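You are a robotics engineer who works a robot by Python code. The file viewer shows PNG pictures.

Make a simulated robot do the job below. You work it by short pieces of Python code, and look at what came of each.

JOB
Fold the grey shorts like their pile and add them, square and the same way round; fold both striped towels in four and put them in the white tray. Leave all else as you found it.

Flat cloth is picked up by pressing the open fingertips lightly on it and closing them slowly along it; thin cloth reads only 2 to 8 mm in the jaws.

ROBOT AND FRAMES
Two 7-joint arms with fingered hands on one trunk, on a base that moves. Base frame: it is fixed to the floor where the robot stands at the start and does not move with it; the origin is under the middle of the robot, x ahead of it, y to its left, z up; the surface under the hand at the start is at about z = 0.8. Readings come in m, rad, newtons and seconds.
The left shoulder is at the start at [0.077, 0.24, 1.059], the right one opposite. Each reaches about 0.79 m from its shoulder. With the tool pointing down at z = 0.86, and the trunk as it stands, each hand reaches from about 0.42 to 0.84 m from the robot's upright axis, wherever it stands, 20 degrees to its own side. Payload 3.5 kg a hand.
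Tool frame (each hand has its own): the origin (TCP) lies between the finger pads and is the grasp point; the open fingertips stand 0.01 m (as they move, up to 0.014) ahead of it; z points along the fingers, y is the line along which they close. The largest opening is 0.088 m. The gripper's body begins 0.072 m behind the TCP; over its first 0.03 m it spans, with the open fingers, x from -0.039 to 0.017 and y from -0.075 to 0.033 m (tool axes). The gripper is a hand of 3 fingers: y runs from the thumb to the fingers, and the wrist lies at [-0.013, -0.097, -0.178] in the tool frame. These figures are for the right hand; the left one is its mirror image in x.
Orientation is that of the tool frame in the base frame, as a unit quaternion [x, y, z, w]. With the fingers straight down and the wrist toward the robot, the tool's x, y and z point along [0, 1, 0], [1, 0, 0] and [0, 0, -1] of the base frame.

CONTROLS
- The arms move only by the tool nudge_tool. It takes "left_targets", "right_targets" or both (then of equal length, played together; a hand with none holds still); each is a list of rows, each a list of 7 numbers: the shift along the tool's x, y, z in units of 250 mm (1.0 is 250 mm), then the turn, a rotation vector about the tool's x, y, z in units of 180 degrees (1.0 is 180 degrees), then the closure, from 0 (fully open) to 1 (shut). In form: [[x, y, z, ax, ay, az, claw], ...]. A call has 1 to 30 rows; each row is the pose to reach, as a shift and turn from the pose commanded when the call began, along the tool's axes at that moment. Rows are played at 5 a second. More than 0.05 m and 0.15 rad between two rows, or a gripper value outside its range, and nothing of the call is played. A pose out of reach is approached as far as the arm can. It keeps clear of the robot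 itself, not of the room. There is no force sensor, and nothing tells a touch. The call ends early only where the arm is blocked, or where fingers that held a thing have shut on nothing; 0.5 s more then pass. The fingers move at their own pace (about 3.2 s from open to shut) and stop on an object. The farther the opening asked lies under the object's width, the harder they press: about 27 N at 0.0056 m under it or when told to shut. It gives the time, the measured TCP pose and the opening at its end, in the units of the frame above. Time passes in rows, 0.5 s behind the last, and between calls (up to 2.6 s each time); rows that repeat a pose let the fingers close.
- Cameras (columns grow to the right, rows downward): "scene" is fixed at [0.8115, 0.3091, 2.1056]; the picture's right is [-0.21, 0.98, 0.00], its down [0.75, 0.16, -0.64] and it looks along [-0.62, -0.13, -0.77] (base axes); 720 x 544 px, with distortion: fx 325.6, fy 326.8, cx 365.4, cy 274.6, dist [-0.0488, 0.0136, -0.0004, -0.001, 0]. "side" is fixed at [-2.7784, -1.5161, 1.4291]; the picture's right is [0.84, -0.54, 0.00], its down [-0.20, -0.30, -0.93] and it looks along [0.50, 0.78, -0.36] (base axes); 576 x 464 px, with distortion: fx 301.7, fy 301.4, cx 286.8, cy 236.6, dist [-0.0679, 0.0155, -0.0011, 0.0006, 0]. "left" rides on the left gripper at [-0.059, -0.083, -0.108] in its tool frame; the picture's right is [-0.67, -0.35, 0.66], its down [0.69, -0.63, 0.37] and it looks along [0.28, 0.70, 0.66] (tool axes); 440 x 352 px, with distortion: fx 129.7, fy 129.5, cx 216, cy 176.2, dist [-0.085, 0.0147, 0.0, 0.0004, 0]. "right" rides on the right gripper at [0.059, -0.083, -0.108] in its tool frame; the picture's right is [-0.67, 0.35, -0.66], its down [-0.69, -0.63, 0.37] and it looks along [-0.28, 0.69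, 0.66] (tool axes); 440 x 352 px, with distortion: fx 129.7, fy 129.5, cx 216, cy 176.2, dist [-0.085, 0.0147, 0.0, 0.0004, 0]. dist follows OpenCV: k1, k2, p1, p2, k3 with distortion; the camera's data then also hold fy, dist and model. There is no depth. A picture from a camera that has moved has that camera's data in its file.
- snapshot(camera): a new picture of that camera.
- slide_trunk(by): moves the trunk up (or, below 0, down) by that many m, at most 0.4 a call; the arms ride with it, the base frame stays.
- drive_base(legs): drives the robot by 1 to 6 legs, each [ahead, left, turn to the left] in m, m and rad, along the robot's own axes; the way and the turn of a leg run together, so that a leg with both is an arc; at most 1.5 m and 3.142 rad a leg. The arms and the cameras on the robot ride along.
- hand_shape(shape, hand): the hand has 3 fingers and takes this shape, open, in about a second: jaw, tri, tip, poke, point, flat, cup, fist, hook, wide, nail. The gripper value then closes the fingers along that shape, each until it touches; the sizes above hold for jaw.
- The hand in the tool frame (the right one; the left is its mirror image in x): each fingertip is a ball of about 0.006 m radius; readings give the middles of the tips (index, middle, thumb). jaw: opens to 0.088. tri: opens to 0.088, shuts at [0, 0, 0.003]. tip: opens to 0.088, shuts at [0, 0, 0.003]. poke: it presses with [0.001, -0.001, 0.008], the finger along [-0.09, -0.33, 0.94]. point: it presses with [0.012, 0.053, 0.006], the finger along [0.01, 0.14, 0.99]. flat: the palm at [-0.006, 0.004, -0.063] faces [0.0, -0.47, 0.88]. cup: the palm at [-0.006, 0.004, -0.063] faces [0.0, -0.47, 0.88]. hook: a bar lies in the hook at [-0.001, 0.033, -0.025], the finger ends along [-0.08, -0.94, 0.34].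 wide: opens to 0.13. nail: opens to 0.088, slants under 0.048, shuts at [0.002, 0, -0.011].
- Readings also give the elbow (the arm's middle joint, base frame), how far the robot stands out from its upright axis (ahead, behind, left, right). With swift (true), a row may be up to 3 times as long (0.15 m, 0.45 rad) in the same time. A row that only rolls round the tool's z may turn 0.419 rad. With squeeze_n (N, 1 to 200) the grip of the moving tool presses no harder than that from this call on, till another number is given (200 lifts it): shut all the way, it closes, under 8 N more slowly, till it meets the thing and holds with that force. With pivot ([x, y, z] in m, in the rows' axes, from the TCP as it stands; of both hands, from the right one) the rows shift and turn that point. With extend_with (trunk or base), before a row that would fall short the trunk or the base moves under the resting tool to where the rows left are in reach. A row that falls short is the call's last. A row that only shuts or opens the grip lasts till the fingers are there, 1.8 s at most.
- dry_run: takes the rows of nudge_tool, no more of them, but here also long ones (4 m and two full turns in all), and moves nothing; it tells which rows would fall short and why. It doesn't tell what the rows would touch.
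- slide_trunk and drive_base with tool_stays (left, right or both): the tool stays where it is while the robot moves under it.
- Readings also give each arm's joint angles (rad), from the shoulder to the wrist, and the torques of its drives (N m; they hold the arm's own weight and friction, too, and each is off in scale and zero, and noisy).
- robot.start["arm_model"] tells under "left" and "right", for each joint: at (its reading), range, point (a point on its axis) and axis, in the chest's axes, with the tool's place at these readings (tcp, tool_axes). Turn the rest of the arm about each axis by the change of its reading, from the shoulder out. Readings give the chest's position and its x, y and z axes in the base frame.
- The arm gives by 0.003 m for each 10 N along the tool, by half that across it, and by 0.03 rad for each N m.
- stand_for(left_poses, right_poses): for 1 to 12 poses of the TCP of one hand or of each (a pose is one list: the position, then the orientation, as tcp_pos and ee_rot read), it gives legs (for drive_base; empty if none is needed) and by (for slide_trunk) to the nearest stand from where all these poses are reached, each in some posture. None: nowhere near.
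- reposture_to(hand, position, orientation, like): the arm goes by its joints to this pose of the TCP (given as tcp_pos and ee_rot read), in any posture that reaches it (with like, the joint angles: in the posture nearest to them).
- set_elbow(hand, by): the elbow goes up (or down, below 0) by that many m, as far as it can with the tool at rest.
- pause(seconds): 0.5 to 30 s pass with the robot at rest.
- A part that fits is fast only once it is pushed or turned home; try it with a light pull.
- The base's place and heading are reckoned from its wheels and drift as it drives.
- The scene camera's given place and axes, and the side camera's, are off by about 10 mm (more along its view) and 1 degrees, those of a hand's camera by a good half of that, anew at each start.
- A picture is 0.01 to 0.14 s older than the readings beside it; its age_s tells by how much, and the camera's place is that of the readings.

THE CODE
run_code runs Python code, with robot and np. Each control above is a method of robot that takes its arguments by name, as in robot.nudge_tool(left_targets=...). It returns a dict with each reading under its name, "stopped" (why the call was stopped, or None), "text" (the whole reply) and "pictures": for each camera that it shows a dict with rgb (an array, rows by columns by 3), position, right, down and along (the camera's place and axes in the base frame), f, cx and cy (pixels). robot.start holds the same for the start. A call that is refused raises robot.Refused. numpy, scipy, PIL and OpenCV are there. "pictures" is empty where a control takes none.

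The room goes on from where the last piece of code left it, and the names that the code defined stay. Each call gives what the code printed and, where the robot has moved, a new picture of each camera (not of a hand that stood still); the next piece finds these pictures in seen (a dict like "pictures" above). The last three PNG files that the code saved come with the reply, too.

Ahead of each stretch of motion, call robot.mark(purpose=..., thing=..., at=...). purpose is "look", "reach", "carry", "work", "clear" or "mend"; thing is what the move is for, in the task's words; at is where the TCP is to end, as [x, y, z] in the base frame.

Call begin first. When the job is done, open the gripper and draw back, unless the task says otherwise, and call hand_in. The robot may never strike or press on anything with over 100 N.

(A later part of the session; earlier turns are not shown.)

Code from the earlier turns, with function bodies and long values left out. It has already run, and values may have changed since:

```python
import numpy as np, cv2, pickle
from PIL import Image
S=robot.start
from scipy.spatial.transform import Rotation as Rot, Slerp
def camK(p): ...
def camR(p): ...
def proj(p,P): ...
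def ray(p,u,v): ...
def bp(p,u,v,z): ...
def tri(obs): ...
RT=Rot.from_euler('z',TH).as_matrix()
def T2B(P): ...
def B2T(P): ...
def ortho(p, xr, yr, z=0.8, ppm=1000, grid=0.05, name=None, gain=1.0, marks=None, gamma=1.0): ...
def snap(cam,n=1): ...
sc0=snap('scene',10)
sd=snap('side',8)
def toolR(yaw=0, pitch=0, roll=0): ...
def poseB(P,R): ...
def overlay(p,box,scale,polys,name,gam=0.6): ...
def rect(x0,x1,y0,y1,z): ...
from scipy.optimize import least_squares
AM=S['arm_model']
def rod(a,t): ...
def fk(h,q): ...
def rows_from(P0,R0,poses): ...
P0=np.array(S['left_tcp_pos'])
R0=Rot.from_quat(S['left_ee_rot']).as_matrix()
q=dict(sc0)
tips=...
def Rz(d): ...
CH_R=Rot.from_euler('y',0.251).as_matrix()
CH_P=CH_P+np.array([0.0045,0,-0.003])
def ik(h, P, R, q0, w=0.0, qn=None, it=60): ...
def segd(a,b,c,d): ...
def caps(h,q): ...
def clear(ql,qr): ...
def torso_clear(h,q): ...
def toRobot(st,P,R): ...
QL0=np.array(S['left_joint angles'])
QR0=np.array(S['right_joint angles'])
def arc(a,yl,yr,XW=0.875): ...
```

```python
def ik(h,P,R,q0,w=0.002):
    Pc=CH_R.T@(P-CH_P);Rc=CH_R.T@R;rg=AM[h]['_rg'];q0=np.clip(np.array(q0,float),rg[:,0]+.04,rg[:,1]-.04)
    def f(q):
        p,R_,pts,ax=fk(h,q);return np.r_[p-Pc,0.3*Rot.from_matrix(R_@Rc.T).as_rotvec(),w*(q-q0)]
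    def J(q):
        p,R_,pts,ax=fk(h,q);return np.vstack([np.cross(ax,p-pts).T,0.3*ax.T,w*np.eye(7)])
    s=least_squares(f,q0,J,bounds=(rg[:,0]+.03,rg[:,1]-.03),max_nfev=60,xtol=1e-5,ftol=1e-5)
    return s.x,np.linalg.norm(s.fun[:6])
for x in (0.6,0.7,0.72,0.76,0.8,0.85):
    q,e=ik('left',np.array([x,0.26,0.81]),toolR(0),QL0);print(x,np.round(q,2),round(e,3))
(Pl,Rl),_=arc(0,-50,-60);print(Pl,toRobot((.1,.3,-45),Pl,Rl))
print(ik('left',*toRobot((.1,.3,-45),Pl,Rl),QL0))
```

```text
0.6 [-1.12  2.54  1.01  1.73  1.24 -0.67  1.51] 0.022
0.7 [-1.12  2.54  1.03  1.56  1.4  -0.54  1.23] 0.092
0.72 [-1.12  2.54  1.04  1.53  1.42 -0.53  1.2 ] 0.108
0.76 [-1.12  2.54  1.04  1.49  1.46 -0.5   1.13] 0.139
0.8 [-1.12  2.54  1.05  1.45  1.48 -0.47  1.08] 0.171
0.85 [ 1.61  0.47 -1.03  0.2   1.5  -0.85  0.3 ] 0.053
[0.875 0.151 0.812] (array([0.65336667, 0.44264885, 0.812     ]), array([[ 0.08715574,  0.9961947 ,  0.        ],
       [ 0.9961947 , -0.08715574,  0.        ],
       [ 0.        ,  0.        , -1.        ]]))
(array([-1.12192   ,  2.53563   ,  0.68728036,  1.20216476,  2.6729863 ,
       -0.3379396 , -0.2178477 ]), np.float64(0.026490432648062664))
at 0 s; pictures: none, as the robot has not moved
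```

```python
rng=np.random.default_rng(0)
def allik(h,P,R,n=30):
    rg=AM[h]['_rg'];out=[]
    for i in range(n):
        q,e=ik(h,P,R,rng.uniform(rg[:,0],rg[:,1]),w=1e-4)
        if e<1e-3: out.append((q,caps(h,q)[0][1]))
    return out
for h,y in (('left',.24),('right',-.24)):
    print(h)
    for q,e in sorted(allik(h,np.array([0.6,y,0.85]),toolR(0),50),key=lambda a:-a[1][2])[:22]: print(np.round(q,2),np.round(e,2))
```

```text
left
[ 2.36  1.03 -2.54  1.85 -2.24  0.52 -1.61] [0.33 0.37 1.23]
[ 2.36  1.03 -2.54  1.85  1.16 -0.52  1.8 ] [0.33 0.37 1.23]
[ 2.35  1.04 -2.52  1.85  1.17 -0.53  1.78] [0.33 0.37 1.23]
[ 2.23  1.15 -2.32  1.85 -2.25  0.68 -1.81] [0.33 0.4  1.2 ]
[ 2.23  1.15 -2.31  1.85  1.24 -0.69  1.68] [0.33 0.4  1.2 ]
[ 2.04  1.24 -2.04  1.86  1.28 -0.85  1.6 ] [0.32 0.42 1.17]
[ 2.36 -0.2   2.54  1.85 -0.75 -0.99 -1.17] [0.34 0.05 1.16]
[ 2.31 -0.26  2.45  1.85  1.85  1.08  1.47] [0.34 0.04 1.14]
[ 2.27 -0.3   2.38  1.85 -0.67 -1.14 -1.03] [0.34 0.04 1.12]
[ 1.75  1.29 -1.65  1.87 -2.39  1.06 -2.19] [0.31 0.45 1.12]
[ 2.26 -0.31  2.37  1.85  1.85  1.14  1.49] [0.34 0.04 1.12]
[ 2.25 -0.32  2.35  1.85 -0.66 -1.16 -1.01] [0.34 0.04 1.12]
[ 2.2  -0.35  2.28  1.86  1.85  1.22  1.52] [0.34 0.03 1.1 ]
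[ 1.49  1.28 -1.3   1.87  1.33 -1.23  1.47] [0.31 0.46 1.08]
[ 1.42  1.26 -1.2   1.86 -2.52  1.28 -2.4 ] [0.31 0.46 1.07]
[ 1.39  1.25 -1.16  1.86  1.33 -1.3   1.45] [0.31 0.46 1.06]
[ 1.34  1.24 -1.09  1.86 -2.56  1.34 -2.46] [0.31 0.46 1.05]
[ 1.3   1.23 -1.04  1.86  1.33 -1.37  1.43] [0.31 0.46 1.04]
[ 1.29  1.22 -1.03  1.86  1.33 -1.38  1.43] [0.31 0.46 1.04]
[ 1.22  1.19 -0.92  1.86  1.33 -1.44  1.41] [0.3  0.46 1.02]
[ 1.22  1.19 -0.92  1.86  1.33 -1.44  1.41] [0.3  0.46 1.02]
[ 1.2  -0.37  0.9   1.86  1.95  2.02  1.83] [0.31 0.09 0.89]
right
[ 2.34  1.05 -2.49  1.85 -2.24  0.56 -1.66] [ 0.33 -0.37  1.22]
[ 2.31  1.08 -2.45  1.85  1.21 -0.6   1.75] [ 0.33 -0.38  1.22]
[ 2.21  1.15 -2.29  1.86 -2.26  0.71 -1.83] [ 0.33 -0.4   1.2 ]
[ 2.11  1.21 -2.13  1.86 -2.29  0.81 -1.94] [ 0.32 -0.42  1.18]
[ 2.03  1.24 -2.02  1.86 -2.31  0.87 -2.  ] [ 0.32 -0.43  1.17]
[ 2.36 -0.21  2.54  1.85 -0.76 -0.99 -1.16] [ 0.34 -0.05  1.16]
[ 2.36 -0.22  2.53  1.85  1.86  1.    1.45] [ 0.34 -0.05  1.15]
[ 1.81  1.28 -1.73  1.87 -2.38  1.03 -2.15] [ 0.32 -0.45  1.13]
[ 2.28 -0.31  2.38  1.85 -0.68 -1.13 -1.03] [ 0.34 -0.04  1.12]
[ 1.68  1.29 -1.55  1.87  1.32 -1.12  1.52] [ 0.32 -0.45  1.11]
[ 1.52  1.27 -1.33  1.87  1.33 -1.23  1.49] [ 0.31 -0.46  1.08]
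[ 1.3   1.22 -1.04  1.86  1.34 -1.39  1.44] [ 0.31 -0.46  1.04]
[ 1.26  1.2  -0.98  1.86  1.33 -1.42  1.43] [ 0.31 -0.46  1.03]
[ 1.11  1.1  -0.74  1.85  1.32 -1.57  1.39] [ 0.3  -0.46  0.99]
[ 1.04  1.03 -0.62  1.85 -2.83  1.66 -2.78] [ 0.3  -0.45  0.97]
[ 0.98  0.95 -0.5   1.85  1.29 -1.75  1.33] [ 0.3  -0.44  0.94]
[ 1.19 -0.37  0.88  1.86  1.95  2.03  1.85] [ 0.31 -0.1   0.88]
[ 1.19 -0.37  0.88  1.86  0.16 -2.03  0.06] [ 0.31 -0.1   0.88]
[ 0.85  0.58 -0.12  1.84  1.16 -2.09  1.16] [ 0.3  -0.37  0.86]
[ 1.07 -0.26  0.68  1.85  0.35 -2.14  0.27] [ 0.31 -0.13  0.86]
[ 1.06 -0.25  0.67  1.85  2.02  2.14  1.94] [ 0.3  -0.13  0.86]
[ 1.06 -0.25  0.66  1.85  0.36 -2.14  0.28] [ 0.3  -0.14  0.86]
at 0 s; pictures: none, as the robot has not moved
```

```python
QG=np.array([1.9,1.1,-1.9,1.7,1.3,-1.0,1.5])
def ikel(h,P,R,q0,ez=None):
    # solution with the elbow out and somewhat up
    Pc=CH_R.T@(P-CH_P);Rc=CH_R.T@R;rg=AM[h]['_rg'];q0=np.clip(np.array(q0,float),rg[:,0]+.04,rg[:,1]-.04)
    def f(q):
        p,R_,pts,ax=fk(h,q);return np.r_[p-Pc,0.3*Rot.from_matrix(R_@Rc.T).as_rotvec(),0.01*(q[2]+1.9),0.002*(q-q0)]
    def J(q):
        p,R_,pts,ax=fk(h,q);return np.vstack([np.cross(ax,p-pts).T,0.3*ax.T,0.01*np.eye(7)[2],0.002*np.eye(7)])
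    s=least_squares(f,q0,J,bounds=(rg[:,0]+.03,rg[:,1]-.03),max_nfev=80,xtol=1e-5,ftol=1e-5)
    return s.x,np.linalg.norm(s.fun[:6])
for psi,Xb in ((-30,.10),(-45,.10),(-60,.10)):
  for Yb in (0.2,0.3,0.4,0.5,0.6,0.7,0.8):
    s=''
    for a in (0,30,60,90,120,150,180):
        (Pl,Rl),(Pr,Rr2)=arc(a,-45,-55)
        ql,el=ikel('left',*toRobot((Xb,Yb,psi),Pl,Rl),QG);qr,er=ikel('right',*toRobot((Xb,Yb,psi),Pr,Rr2),QG)
        s+=' | %2.0f %2.0f c%3.0f t%2.0f'%(el*100,er*100,clear(ql,qr)*100,torso_clear('right',qr)*100)
    print(psi,Yb,s)
```

```text
-30 0.2  |  0  0 c 17 t10 |  0  0 c 12 t 7 |  0  0 c  6 t 7 |  0  2 c -2 t 3 |  0 13 c -2 t 2 |  0 22 c -7 t-0 |  0 30 c -8 t-3
-30 0.3  |  0  0 c 24 t17 |  0  0 c 19 t12 |  0  0 c 12 t 9 |  0  0 c  3 t 8 |  0  5 c -5 t 2 |  0 15 c -7 t-1 |  0 23 c -9 t-4
-30 0.4  |  1  0 c 20 t20 |  0  0 c 20 t16 |  0  0 c 17 t13 |  0  0 c  8 t 9 |  0  0 c -2 t 4 |  0  7 c -7 t-2 |  0 16 c -5 t-2
-30 0.5  |  6  0 c 20 t23 |  4  0 c 19 t19 |  1  0 c 15 t16 |  0  0 c 13 t13 |  0  0 c  3 t 5 |  0  0 c -8 t-2 |  0  9 c -1 t 2
-30 0.6  | 12  0 c 19 t27 | 10  0 c 19 t24 |  6  0 c 18 t19 |  1  0 c 11 t16 |  0  0 c  8 t 9 |  0  0 c -1 t 1 |  0  3 c  2 t 3
-30 0.7  | 19  0 c 20 t27 | 16  0 c 19 t27 | 12  0 c 19 t23 |  7  0 c 15 t18 |  2  0 c  7 t13 |  0  0 c  4 t 7 |  0  0 c  5 t 4
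-30 0.8  | 26  0 c 24 t27 | 23  0 c 22 t27 | 19  0 c 19 t26 | 13  0 c 17 t22 |  7  0 c 10 t16 |  4  0 c  5 t12 |  3  0 c  6 t 8
-45 0.2  |  0  0 c 11 t 9 |  0  0 c  6 t 3 |  0  0 c  2 t 5 |  0  5 c -2 t 3 |  0 16 c -5 t 2 |  0 26 c -8 t-1 |  0 33 c -7 t-4
-45 0.3  |  0  0 c 20 t16 |  0  0 c 15 t10 |  0  0 c  8 t 6 |  0  0 c -0 t 5 |  0  9 c -5 t 2 |  0 18 c -7 t-1 |  0 26 c -6 t-4
-45 0.4  |  0  0 c 25 t19 |  0  0 c 23 t16 |  0  0 c 15 t11 |  0  0 c  5 t 8 |  0  1 c -5 t 2 |  0 11 c -7 t-2 |  0 19 c -8 t-5
-45 0.5  |  1  0 c 22 t21 |  0  0 c 23 t19 |  0  0 c 20 t17 |  0  0 c 11 t10 |  0  0 c  0 t 4 |  0  4 c -8 t-3 |  0 13 c -7 t-5
-45 0.6  |  6  0 c 21 t23 |  4  0 c 21 t21 |  0  0 c 17 t19 |  0  0 c 16 t16 |  0  0 c  6 t 6 |  0  0 c -6 t-2 |  0  6 c  0 t 2
-45 0.7  | 13  0 c 20 t23 | 10  0 c 20 t22 |  6  0 c 19 t21 |  1  0 c 14 t18 |  0  0 c 11 t12 |  0  0 c  2 t 2 |  0  0 c  5 t 5
-45 0.8  | 20  2 c 21 t22 | 17  0 c 20 t22 | 13  0 c 19 t21 |  7  0 c 16 t20 |  2  0 c  9 t17 |  0  0 c  8 t10 |  0  0 c  9 t11
-60 0.2  |  0  0 c  5 t 4 |  0  0 c  0 t-1 |  0  0 c -1 t 2 |  0  9 c -2 t 3 |  0 20 c -7 t 1 |  0 29 c -5 t-2 |  0 36 c -5 t-4
-60 0.3  |  0  0 c 14 t12 |  0  0 c  8 t 6 |  0  0 c  4 t 5 |  0  2 c -0 t 3 |  0 12 c -5 t 1 |  0 22 c -6 t-2 |  0 29 c -4 t-5
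-60 0.4  |  0  0 c 23 t16 |  0  0 c 18 t13 |  0  0 c 10 t 8 |  0  0 c  2 t 6 |  0  5 c -4 t 1 |  0 14 c -7 t-2 |  0 22 c -5 t-5
-60 0.5  |  0  0 c 25 t18 |  0  0 c 25 t16 |  0  0 c 18 t14 |  0  0 c  7 t 8 |  0  0 c -4 t 2 |  0  8 c -8 t-3 |  0 16 c -6 t-5
-60 0.6  |  2  0 c 23 t19 |  0  0 c 22 t17 |  0  0 c 22 t16 |  0  0 c 14 t13 |  0  0 c  2 t 4 |  0  2 c -8 t-3 |  0 11 c -6 t-5
-60 0.7  |  8  1 c 21 t19 |  5  0 c 22 t18 |  1  0 c 18 t17 |  0  0 c 18 t16 |  0  0 c  9 t 8 |  0  0 c -3 t-1 |  0  4 c  2 t 2
-60 0.8  | 15  7 c 22 t20 | 12  4 c 21 t18 |  7  0 c 20 t17 |  2  0 c 15 t16 |  0  0 c 13 t14 |  0  0 c  5 t 5 |  0  0 c  7 t 6
at 0 s; pictures: none, as the robot has not moved
```

```python
def arc(a,yl,yr,XW=0.875,pl=25,pr=20):
    t=a/180
    out=[]
    for X,r,y,p in ((XW,0.15,yl,pl),(0.48,0.265,yr,pr)):
        P=np.array([X,0.301-r*np.cos(np.deg2rad(a)),0.812+r*np.sin(np.deg2rad(a))])
        out.append((P,Rot.from_euler('x',-p*t,degrees=True).as_matrix()@toolR(y[0]+(y[1]-y[0])*t)))
    return out
for psi,Xb in ((-30,.10),(-45,.10),(-60,.10)):
  for Yb in (0.3,0.36,0.42,0.48,0.54,0.6,0.66):
    s=''
    for a in (0,30,60,90,120,150,180):
        (Pl,Rl),(Pr,Rr2)=arc(a,(-70,-85),(75,90))
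        ql,el=ikel('left',*toRobot((Xb,Yb,psi),Pl,Rl),QG);qr,er=ikel('right',*toRobot((Xb,Yb,psi),Pr,Rr2),QG)
        s+=' | %2.0f %2.0f c%3.0f t%2.0f'%(el*100,er*100,clear(ql,qr)*100,torso_clear('right',qr)*100)
    print(psi,Yb,s)
```

```text
-30 0.3  |  0  0 c 30 t24 |  0  0 c 29 t21 |  0  0 c 22 t17 |  0  0 c 11 t11 |  0  0 c -1 t 7 |  0  4 c -7 t 2 |  1 10 c -4 t 5
-30 0.36  |  1  0 c 29 t25 |  0  0 c 27 t22 |  0  0 c 25 t20 |  0  0 c 16 t14 |  0  0 c  3 t 7 |  0  0 c -4 t 4 |  0  6 c -3 t 7
-30 0.42  |  4  0 c 28 t26 |  2  0 c 28 t24 |  0  0 c 23 t21 |  0  0 c 19 t17 |  0  0 c  7 t10 |  0  0 c  0 t 8 |  0  1 c -2 t 8
-30 0.48  |  7  0 c 27 t25 |  5  0 c 27 t26 |  2  0 c 25 t23 |  0  0 c 19 t20 |  0  0 c 11 t13 |  0  0 c  4 t 9 |  0  0 c  1 t10
-30 0.54  | 10  0 c 27 t26 |  8  0 c 27 t27 |  5  0 c 26 t25 |  2  0 c 20 t21 |  0  0 c 14 t16 |  0  0 c  7 t12 |  0  0 c  4 t13
-30 0.6  | 13  0 c 28 t26 | 11  0 c 27 t27 |  8  0 c 25 t26 |  4  0 c 22 t23 |  1  0 c 14 t19 |  0  0 c  8 t15 |  1  0 c  7 t16
-30 0.66  | 17  2 c 29 t25 | 15  0 c 28 t26 | 11  1 c 25 t26 |  7  0 c 24 t24 |  3  0 c 17 t20 |  1  0 c 10 t17 |  2  0 c 10 t18
-45 0.3  |  0  0 c 30 t21 |  0  0 c 27 t19 |  0  0 c 18 t16 |  0  0 c  7 t 8 |  4  1 c -1 t 3 |  0  8 c -8 t-0 |  1 16 c -8 t-5
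-45 0.36  |  0  0 c 30 t21 |  0  0 c 29 t20 |  0  0 c 22 t18 |  0  0 c 12 t12 |  5  0 c  2 t 6 |  0  5 c -6 t-0 |  0 11 c -4 t-0
-45 0.42  |  0  0 c 30 t22 |  0  0 c 29 t21 |  0  0 c 27 t19 |  0  0 c 16 t15 |  0  0 c  4 t 6 |  0  1 c -3 t 2 |  0  7 c -1 t 3
-45 0.48  |  2  0 c 29 t23 |  0  0 c 29 t22 |  0  0 c 29 t20 |  0  0 c 20 t17 |  0  0 c  9 t10 |  0  0 c  1 t 6 |  0  3 c  1 t 6
-45 0.54  |  5  0 c 28 t22 |  3  0 c 28 t22 |  0  0 c 27 t20 |  0  0 c 24 t18 |  0  0 c 12 t14 |  0  0 c  5 t 8 |  0  0 c  4 t 7
-45 0.6  |  8  3 c 28 t22 |  6  0 c 28 t20 |  3  0 c 27 t20 |  0  0 c 24 t19 |  0  0 c 16 t17 |  0  0 c  9 t12 |  0  0 c  8 t11
-45 0.66  | 11  6 c 28 t22 |  9  4 c 28 t20 |  6  0 c 26 t19 |  2  0 c 23 t20 |  0  0 c 18 t18 |  0  0 c 12 t15 |  0  0 c 11 t14
-60 0.3  |  0  0 c 29 t18 |  0  0 c 21 t16 |  0  0 c 12 t12 |  0  0 c  2 t 4 |  0  5 c -6 t 3 |  0 12 c -3 t-1 |  1 19 c -6 t-4
-60 0.36  |  0  0 c 30 t18 |  0  0 c 26 t17 |  0  0 c 17 t14 |  0  0 c  6 t 8 |  0  3 c -3 t 3 |  0  9 c -5 t-1 |  0 16 c -7 t-5
-60 0.42  |  0  0 c 30 t18 |  0  0 c 29 t17 |  0  0 c 22 t15 |  0  0 c 11 t10 |  0  0 c  0 t 3 |  0  6 c -7 t-1 |  0 12 c -8 t-5
-60 0.48  |  0  2 c 31 t18 |  0  0 c 30 t16 |  0  0 c 27 t15 |  1  0 c 16 t12 |  1  0 c  4 t 7 |  0  3 c -4 t-0 |  0  9 c -3 t-1
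-60 0.54  |  0  5 c 31 t19 |  0  3 c 31 t16 |  0  0 c 29 t13 |  0  0 c 20 t13 |  3  0 c  9 t10 |  0  0 c  0 t 3 |  0  6 c  0 t 3
-60 0.6  |  3  8 c 31 t19 |  1  6 c 31 t17 |  0  3 c 30 t14 |  0  0 c 24 t13 |  0  0 c 13 t12 |  0  0 c  5 t 7 |  0  2 c  4 t 7
-60 0.66  |  7 11 c 30 t20 |  5  9 c 30 t18 |  1  5 c 28 t16 |  0  1 c 26 t12 |  0  0 c 17 t13 |  0  0 c  9 t10 |  0  0 c  7 t 7
at 0 s; pictures: none, as the robot has not moved
```

```python
cur=dict(S); CMD={}; LOG=[]; TIPS=[]
OFF=np.array([0.004,0.002,0.]); OFFA=0.0   # told(table axes) = scene + OFF
def S2told(P,R=None):
    M=Rz(OFFA);Pb=T2B(M@(np.array(P,float)-[0.6,0.3,0])+[0.6,0.3,0]+OFF)
    return Pb if R is None else (Pb,RT@M@R)
def told2S(P,R=None):
    M=Rz(OFFA);Pt=M.T@(B2T(P)-OFF-[0.6,0.3,0])+[0.6,0.3,0]
    return Pt if R is None else (Pt,M.T@RT.T@R)
def meas(h): return np.array(cur[h+'_tcp_pos']),Rot.from_quat(cur[h+'_ee_rot']).as_matrix()
def here(h,cmd=True):
    return told2S(*(CMD[h][:2] if cmd and h in CMD else meas(h)))
CL={'left':0.,'right':0.}
def upd(r):
    for k,v in r.items():
        if k not in('pictures',): cur[k]=v
    for h in ('left','right'):
        if h+'_fingertips' in r: TIPS.append((h,r[h+'_width'],np.array(r[h+'_fingertips'])))
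    LOG.append({k:v for k,v in r.items() if k!='pictures'})
def stand():
    x,y,t=cur['robot x, y, heading'];P=told2S([x,y,0]);return np.array([P[0],P[1],np.rad2deg(t)-45-OFFA])
def rep():
    print('t',cur['clock'],'stopped',cur['stopped'],'stand',np.round(stand(),3),'chest z',cur['chest position'][2])
    for h in ('left','right'):
        P,R=here(h,False);s=''
        if h in CMD: s='cmd-meas '+str(np.round((here(h)[0]-P)*1000,1))+' rot %.3f'%Rot.from_matrix(here(h)[1]@R.T).magnitude()
        print(h,np.round(P,4),'w',cur[h+'_width'],s,'yaw %.0f'%np.rad2deg(np.arctan2(R[1,1],R[0,1])),'z',np.round(R[:,2],2),'q',np.round(cur[h+'_joint angles'],2),'elbow',np.round(told2S(cur[h+'_elbow']),2))
def base_of(h):
    P,R=meas(h)
    if h in CMD and np.linalg.norm(CMD[h][0]-P)<0.02 and Rot.from_matrix(CMD[h][1]@R.T).magnitude()<0.12: return CMD[h]
    return P,R
def go(left=None,right=None,dry=False,quiet=False,**kw):
    A={h:v for h,v in (('left',left),('right',right)) if v is not None}
    n=max(len(v) for v in A.values())
    A={h:list(v)+[v[-1]]*(n-len(v)) for h,v in A.items()}
    if dry:
        idx=sorted(set(np.round(np.linspace(0,n-1,min(n,30))).astype(int)))
        r=robot.dry_run(**{h+'_targets':rows_from(*base_of(h),[S2told(v[i][0],v[i][1])+(v[i][2],) for i in idx]) for h,v in A.items()})
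        print('\n'.join(l for l in r['text'].split('\n') if 'fingertips at' not in l));return r
    nch=int(np.ceil(n/30));ed=np.round(np.linspace(0,n,nch+1)).astype(int)
    for a,b in zip(ed[:-1],ed[1:]):
        args={h+'_targets':rows_from(*base_of(h),[S2told(p[0],p[1])+(float(p[2]),) for p in v[a:b]]) for h,v in A.items()}
        r=robot.nudge_tool(**args,**kw);upd(r)
        for h,v in A.items(): CMD[h]=S2told(v[b-1][0],v[b-1][1]);CL[h]=v[b-1][2]
        if r['stopped'] or 'short' in r['text']:
            print('!!',r['text'])
            for h in A: CMD.pop(h,None)
            break
    if not quiet: rep()
    return r
def path(h,wps,v=0.035,wv=0.12,n=None,start=None,ease=True):
    # smooth path through waypoints (P,R,closure) from the present pose
    from scipy.interpolate import PchipInterpolator as PC
    s0=start or (told2S(*base_of(h))+(CL[h],))
    W=[s0]+list(wps);P=np.array([w[0] for w in W],float);Rs=Rot.from_matrix([w[1] for w in W]);C=np.array([w[2] for w in W],float)
    d=np.maximum(np.maximum(np.linalg.norm(np.diff(P,axis=0),axis=1)/v,(Rs[1:]*Rs[:-1].inv()).magnitude()/wv),1e-3)
    s=np.r_[0,np.cumsum(d)];f=PC(s,P) if len(W)>2 else (lambda t:P[0]+(P[1]-P[0])*(t/s[-1])[:,None]);sl=Slerp(s,Rs)
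    m=n or max(1,int(np.ceil(s[-1]*(1.15 if ease else 1))))
    u=np.arange(1,m+1)/m
    if ease and m>3:
        tt=np.linspace(0,1,400);e=min(0.3,2.0/m);vv=np.clip(np.minimum(tt,1-tt)/e,0,1)*0.75+0.25;cs=np.cumsum(vv);cs=(cs-cs[0])/(cs[-1]-cs[0]);u=np.interp(u,tt,cs)
    t=np.clip(u*s[-1],0,s[-1])
    return [(p,R,c) for p,R,c in zip(f(t),sl(t).as_matrix(),np.interp(t,s,C))]
def path2(wl,wr,**kw):
    n=max(len(path('left',wl,**kw)),len(path('right',wr,**kw)))
    return dict(left=path('left',wl,n=n,**kw),right=path('right',wr,n=n,**kw))
def mark(purpose,thing,P): robot.mark(purpose=purpose,thing=thing,at=[float(a) for a in S2told(P)])
def drive_to(X,Y,psi,**kw):
    st=stand();d=Rz(st[2]).T@np.array([X-st[0],Y-st[1],0]);th=np.deg2rad(psi-st[2])
    if abs(th)>1e-3:
        A=np.array([[np.sin(th),-(1-np.cos(th))],[1-np.cos(th),np.sin(th)]])/th; d[:2]=np.linalg.solve(A,d[:2])
    old=np.array(cur['robot x, y, heading'])
    r=robot.drive_base(legs=[[float(d[0]),float(d[1]),float(th)]],**kw);upd(r)
    new=np.array(cur['robot x, y, heading']);M=Rz(np.rad2deg(new[2]-old[2]))
    for h in list(CMD):
        if kw.get('tool_stays') in (h,'both'): continue
        CMD[h]=(M@(CMD[h][0]-[old[0],old[1],0])+[new[0],new[1],0],M@CMD[h][1])
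    if r['stopped']: print('!!',r['text'])
    rep();return r
def virt(st,poses):
    # poses as seen from a planned stand, mapped to the present stand
    s=stand();out=[]
    for p in poses:
        P,R=toRobot(st,p[0],p[1]);out.append((Rz(s[2])@P+[s[0],s[1],0],Rz(s[2])@R,p[2] if len(p)>2 else 0))
    return out
rep()
YL,YR=(-70,-85),(75,90)
for Yb,Ye in ((0.42,0.58),(0.42,0.60)):
    l=[];r_=[]
    a0=arc(0,YL,YR)
    l+=virt((.1,Yb,-45),[(a0[0][0]+[0,0,.1],a0[0][1])]);r_+=virt((.1,Yb,-45),[(a0[1][0]+[0,0,.1],a0[1][1])])
    for a in (0,30,60): l+=virt((.1,Yb,-45),[arc(a,YL,YR)[0]]);r_+=virt((.1,Yb,-45),[arc(a,YL,YR)[1]])
    for a in (120,150,180): l+=virt((.1,Ye,-45),[arc(a,YL,YR)[0]]);r_+=virt((.1,Ye,-45),[arc(a,YL,YR)[1]])
    go(l,r_,dry=True)
```

```text
t 0.0 stopped None stand [-3.0000e-03 -3.0000e-03 -4.5172e+01] chest z 1.0645
left [0.5565 0.0223 1.0228] w 0.0877  yaw -45 z [-0.  0. -1.] q [-0.35  1.48  1.16  2.23  2.14 -1.8   1.09] elbow [0.42 0.34 1.06]
right [ 0.3877 -0.2976  1.042 ] w 0.0877  yaw -45 z [-0.  0. -1.] q [ 2.4   0.62 -1.54  1.74 -2.13  1.68 -2.  ] elbow [ 0.08 -0.41  1.26]
right hand would fall short: row 1, 2, 3, 4, 5, 6, 7 (row 1: joint 7 at its end (1 is at the shoulder); short by 0.08 m and 1.047 rad; no clear posture reaches the last pose from here; it does with the base 0.071 m ahead and 0.071 to the left; it does with the tool turned by [0.192, 0.192, 0.0] rad about the base axes; with extend_with the robot looks for a place from which the rows are in reach)
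right hand would fall short: row 1, 2, 3, 4, 5, 6, 7 (row 1: joint 7 at its end (1 is at the shoulder); short by 0.08 m and 1.047 rad; no clear posture reaches the last pose from here; it does with the base 0.071 m ahead and 0.071 to the left; it does with the tool turned by [0.192, 0.192, 0.0] rad about the base axes; with extend_with the robot looks for a place from which the rows are in reach)
at 0 s; pictures: scene, side
```

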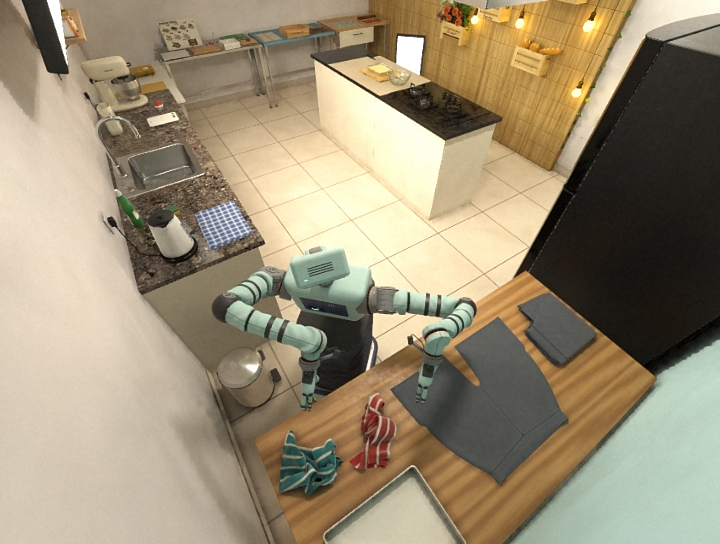

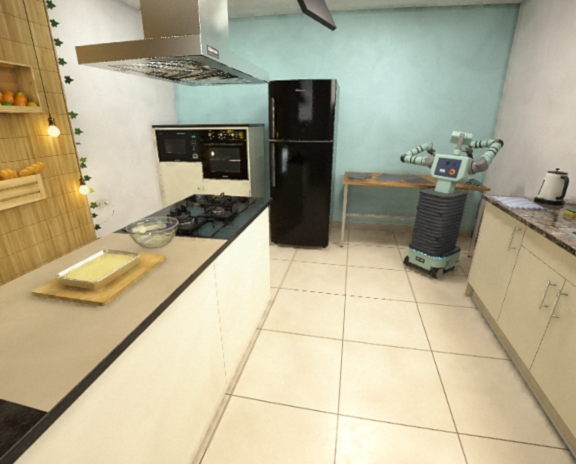

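```python
for a,Yb in ((0,.42),(30,.42),(60,.42),(120,.59),(150,.59),(180,.59)):
    (Pl,Rl),(Pr,Rr2)=arc(a,YL,YR);st=(.1,Yb,-45)
    ql,el=ikel('left',*toRobot(st,Pl,Rl),QG);qr,er=ikel('right',*toRobot(st,Pr,Rr2),QG)
    print(a,np.round(ql,2),np.round(qr,2),round(el,3),round(er,3),'clear %.2f'%clear(ql,qr))
    pl=virt(st,[(Pl,Rl)])[0];pr=virt(st,[(Pr,Rr2)])[0]
    f=lambda p:list(S2told(p[0]))+list(Rot.from_matrix(S2told(p[0],p[1])[1]).as_quat())
    print('   ',robot.stand_for(left_poses=[f(pl)])['text'].replace('\n',' '),'|',robot.stand_for(right_poses=[f(pr)])['text'].replace('\n',' '))
```

```text
0 [ 1.65  0.9  -1.82  0.58  2.75 -0.86 -0.51] [ 1.81  0.61 -1.69  1.18  2.83 -1.26 -1.13] 0.0 0.0 clear 0.30
    legs: [[0.15, 0.0, 0.0]] by: 0.0 | legs: [] by: -0.1
30 [ 1.77  1.1  -1.82  0.8   2.77 -0.89 -0.5 ] [ 2.    0.67 -1.53  1.31  2.83 -1.45 -0.81] 0.0 0.0 clear 0.29
    legs: [[0.15, 0.0, 0.0]] by: 0.0 | legs: [[0.075, 0.0, 0.0]] by: 0.0
60 [ 1.84  1.33 -1.81  0.98  2.83 -0.94 -0.57] [ 2.17  0.56 -1.36  1.35  2.83 -1.57 -0.48] 0.0 0.0 clear 0.27
    legs: [[0.075, 0.075, 0.0]] by: 0.0 | legs: [[0.075, 0.0, 0.0]] by: 0.0
120 [ 1.87  1.28 -1.97  0.92 -0.37  0.91  1.73] [ 2.34  0.36 -1.41  1.33  2.83 -1.51 -0.42] 0.0 0.0 clear 0.16
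    legs: [[0.15, 0.0, 0.0]] by: 0.0 | legs: [[0.075, 0.0, 0.0]] by: 0.0
150 [ 1.7   1.39 -1.94  1.   -0.12  0.92  1.38] [ 2.47  0.07 -1.64  1.31  2.83 -1.16 -0.54] 0.0 0.0 clear 0.08
    legs: [[0.075, 0.075, 0.0]] by: 0.0 | legs: [[0.0, 0.075, 0.0]] by: 0.0
180 [ 1.47  1.3  -1.92  0.87  0.14  1.04  1.02] [ 2.25 -0.2  -1.71  1.18  2.55 -1.05 -0.5 ] 0.0 0.0 clear 0.07
    legs: [[0.075, 0.0, 0.0]] by: -0.1 | legs: [[0.0, 0.075, 0.0]] by: 0.0
at 0 s; pictures: scene, side
```

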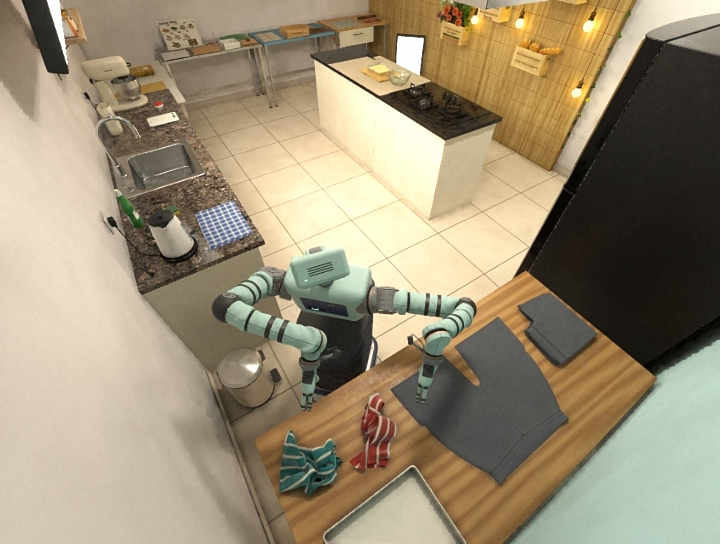

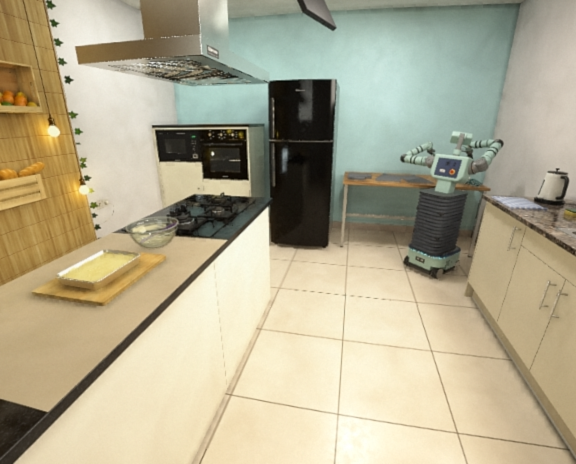

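```python
mark('reach','grey shorts',[0.875,0.15,0.9])
r=drive_to(0.095,0.41,stand()[2])
print(r['text'])
```

```text
t 3.2 stopped None stand [  0.1     0.415 -45.172] chest z 1.0645
left [0.6594 0.439  1.0225] w 0.0877  yaw -45 z [-0.  0. -1.] q [-0.35  1.48  1.16  2.23  2.14 -1.8   1.09] elbow [0.52 0.76 1.06]
right [0.4903 0.1196 1.0422] w 0.0877  yaw -45 z [-0.  0. -1.] q [ 2.4   0.62 -1.54  1.74 -2.13  1.68 -2.  ] elbow [0.18 0.   1.26]
clock: 3.2
left_tcp_pos: [0.1573, 0.7809, 1.0225]
left_ee_rot: [0.707, 0.707, -0.001, 0.0]
left_width: 0.0877
left_shape: jaw
left_fingertips: [[-0.0051, 0.0498, 0.002], [0.0091, 0.0498, 0.0029], [0.0005, -0.0499, 0.0006]]
left_joint angles: [-0.349, 1.48, 1.162, 2.234, 2.143, -1.799, 1.089]
left_joint torques: [2.77, 8.7, 5.3, -0.76, -0.16, 0.16, 0.08]
left_elbow: [-0.165, 0.91, 1.064]
right_tcp_pos: [0.2636, 0.4355, 1.0422]
right_ee_rot: [0.708, 0.706, -0.002, -0.001]
right_width: 0.0877
right_shape: jaw
right_fingertips: [[0.0051, 0.0492, 0.0015], [-0.0081, 0.0506, 0.003], [0.0003, -0.0501, 0.0005]]
right_joint angles: [2.403, 0.618, -1.541, 1.737, -2.129, 1.682, -2.0]
right_joint torques: [10.08, 5.28, 4.72, -2.89, -0.34, -0.16, 0.0]
right_elbow: [0.129, 0.138, 1.258]
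trunk travel left (down, up): [-0.148, 0.307]
robot x, y, heading: [-0.2216, 0.3681, -0.003]
stands out: [0.55, 0.26, 0.61, 0.3]
chest position: [-0.1754, 0.37, 1.0645]
chest axes: [[0.9687, -0.002, -0.2483], [0.0016, 1.0, -0.0018], [0.2483, 0.0014, 0.9687]]
at 3 s; pictures: scene, right, left, side
```

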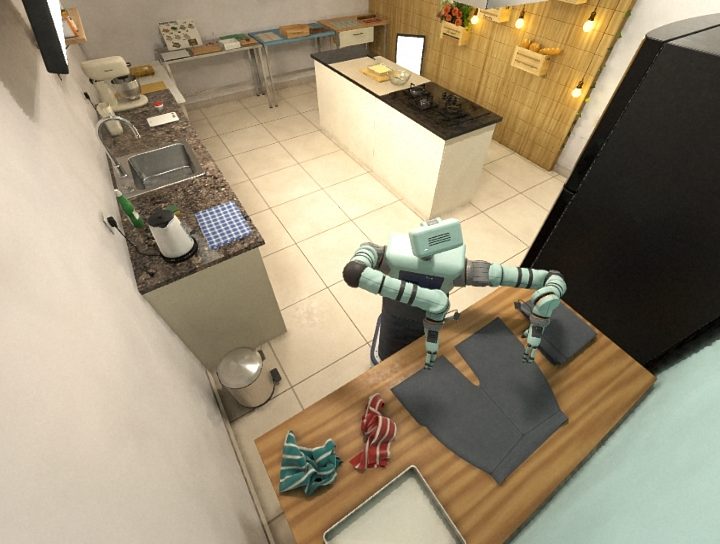

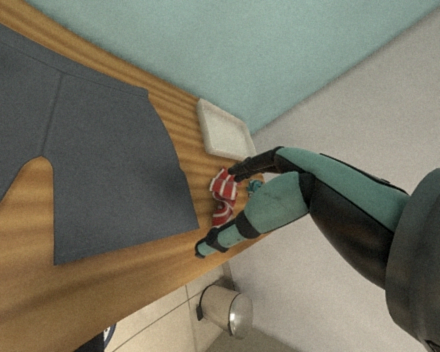

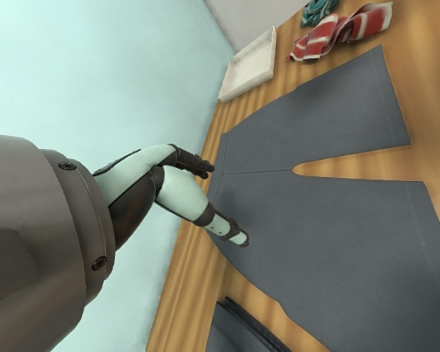

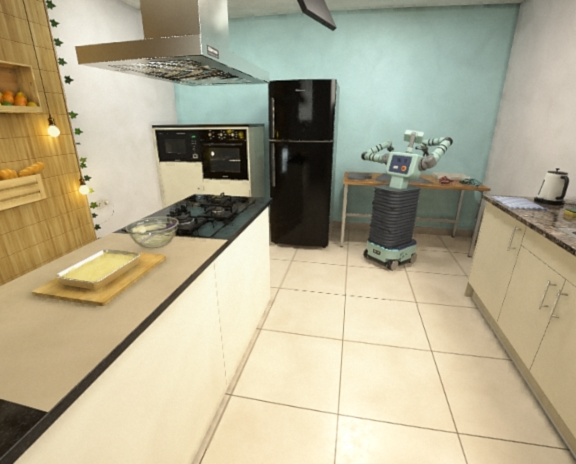

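```python
L1=snap('left',6);R1=snap('right',8);sc1=snap('scene',4)
def bright(p,g=1.6,o=10):
    q=dict(p); q['rgb']=np.clip((p.get('f32',p['rgb']).astype(float)-o)*g,0,255).astype(np.uint8);return q
Image.fromarray(bright(L1,1.5)['rgb']).resize((1760,1408),Image.BICUBIC).save('a.png')
Image.fromarray(bright(R1,1.8)['rgb']).resize((1760,1408),Image.BICUBIC).save('b.png')
A=ortho(bright(L1,1.5),(0.3,1.1),(-0.15,0.85),z=0.803,ppm=1000);B=ortho(bright(R1,1.8),(0.3,1.1),(-0.15,0.7),z=0.803,ppm=1000)
def hcat(ims,name):
    W=sum(i.width for i in ims);H=max(i.height for i in ims);o=Image.new('RGB',(W,H));x=0
    for i in ims:o.paste(i,(x,0));x+=i.width
    o.save(name)
hcat([A,B],'c.png')
```

```text
at 3 s; pictures: a.png, b.png, c.png
```

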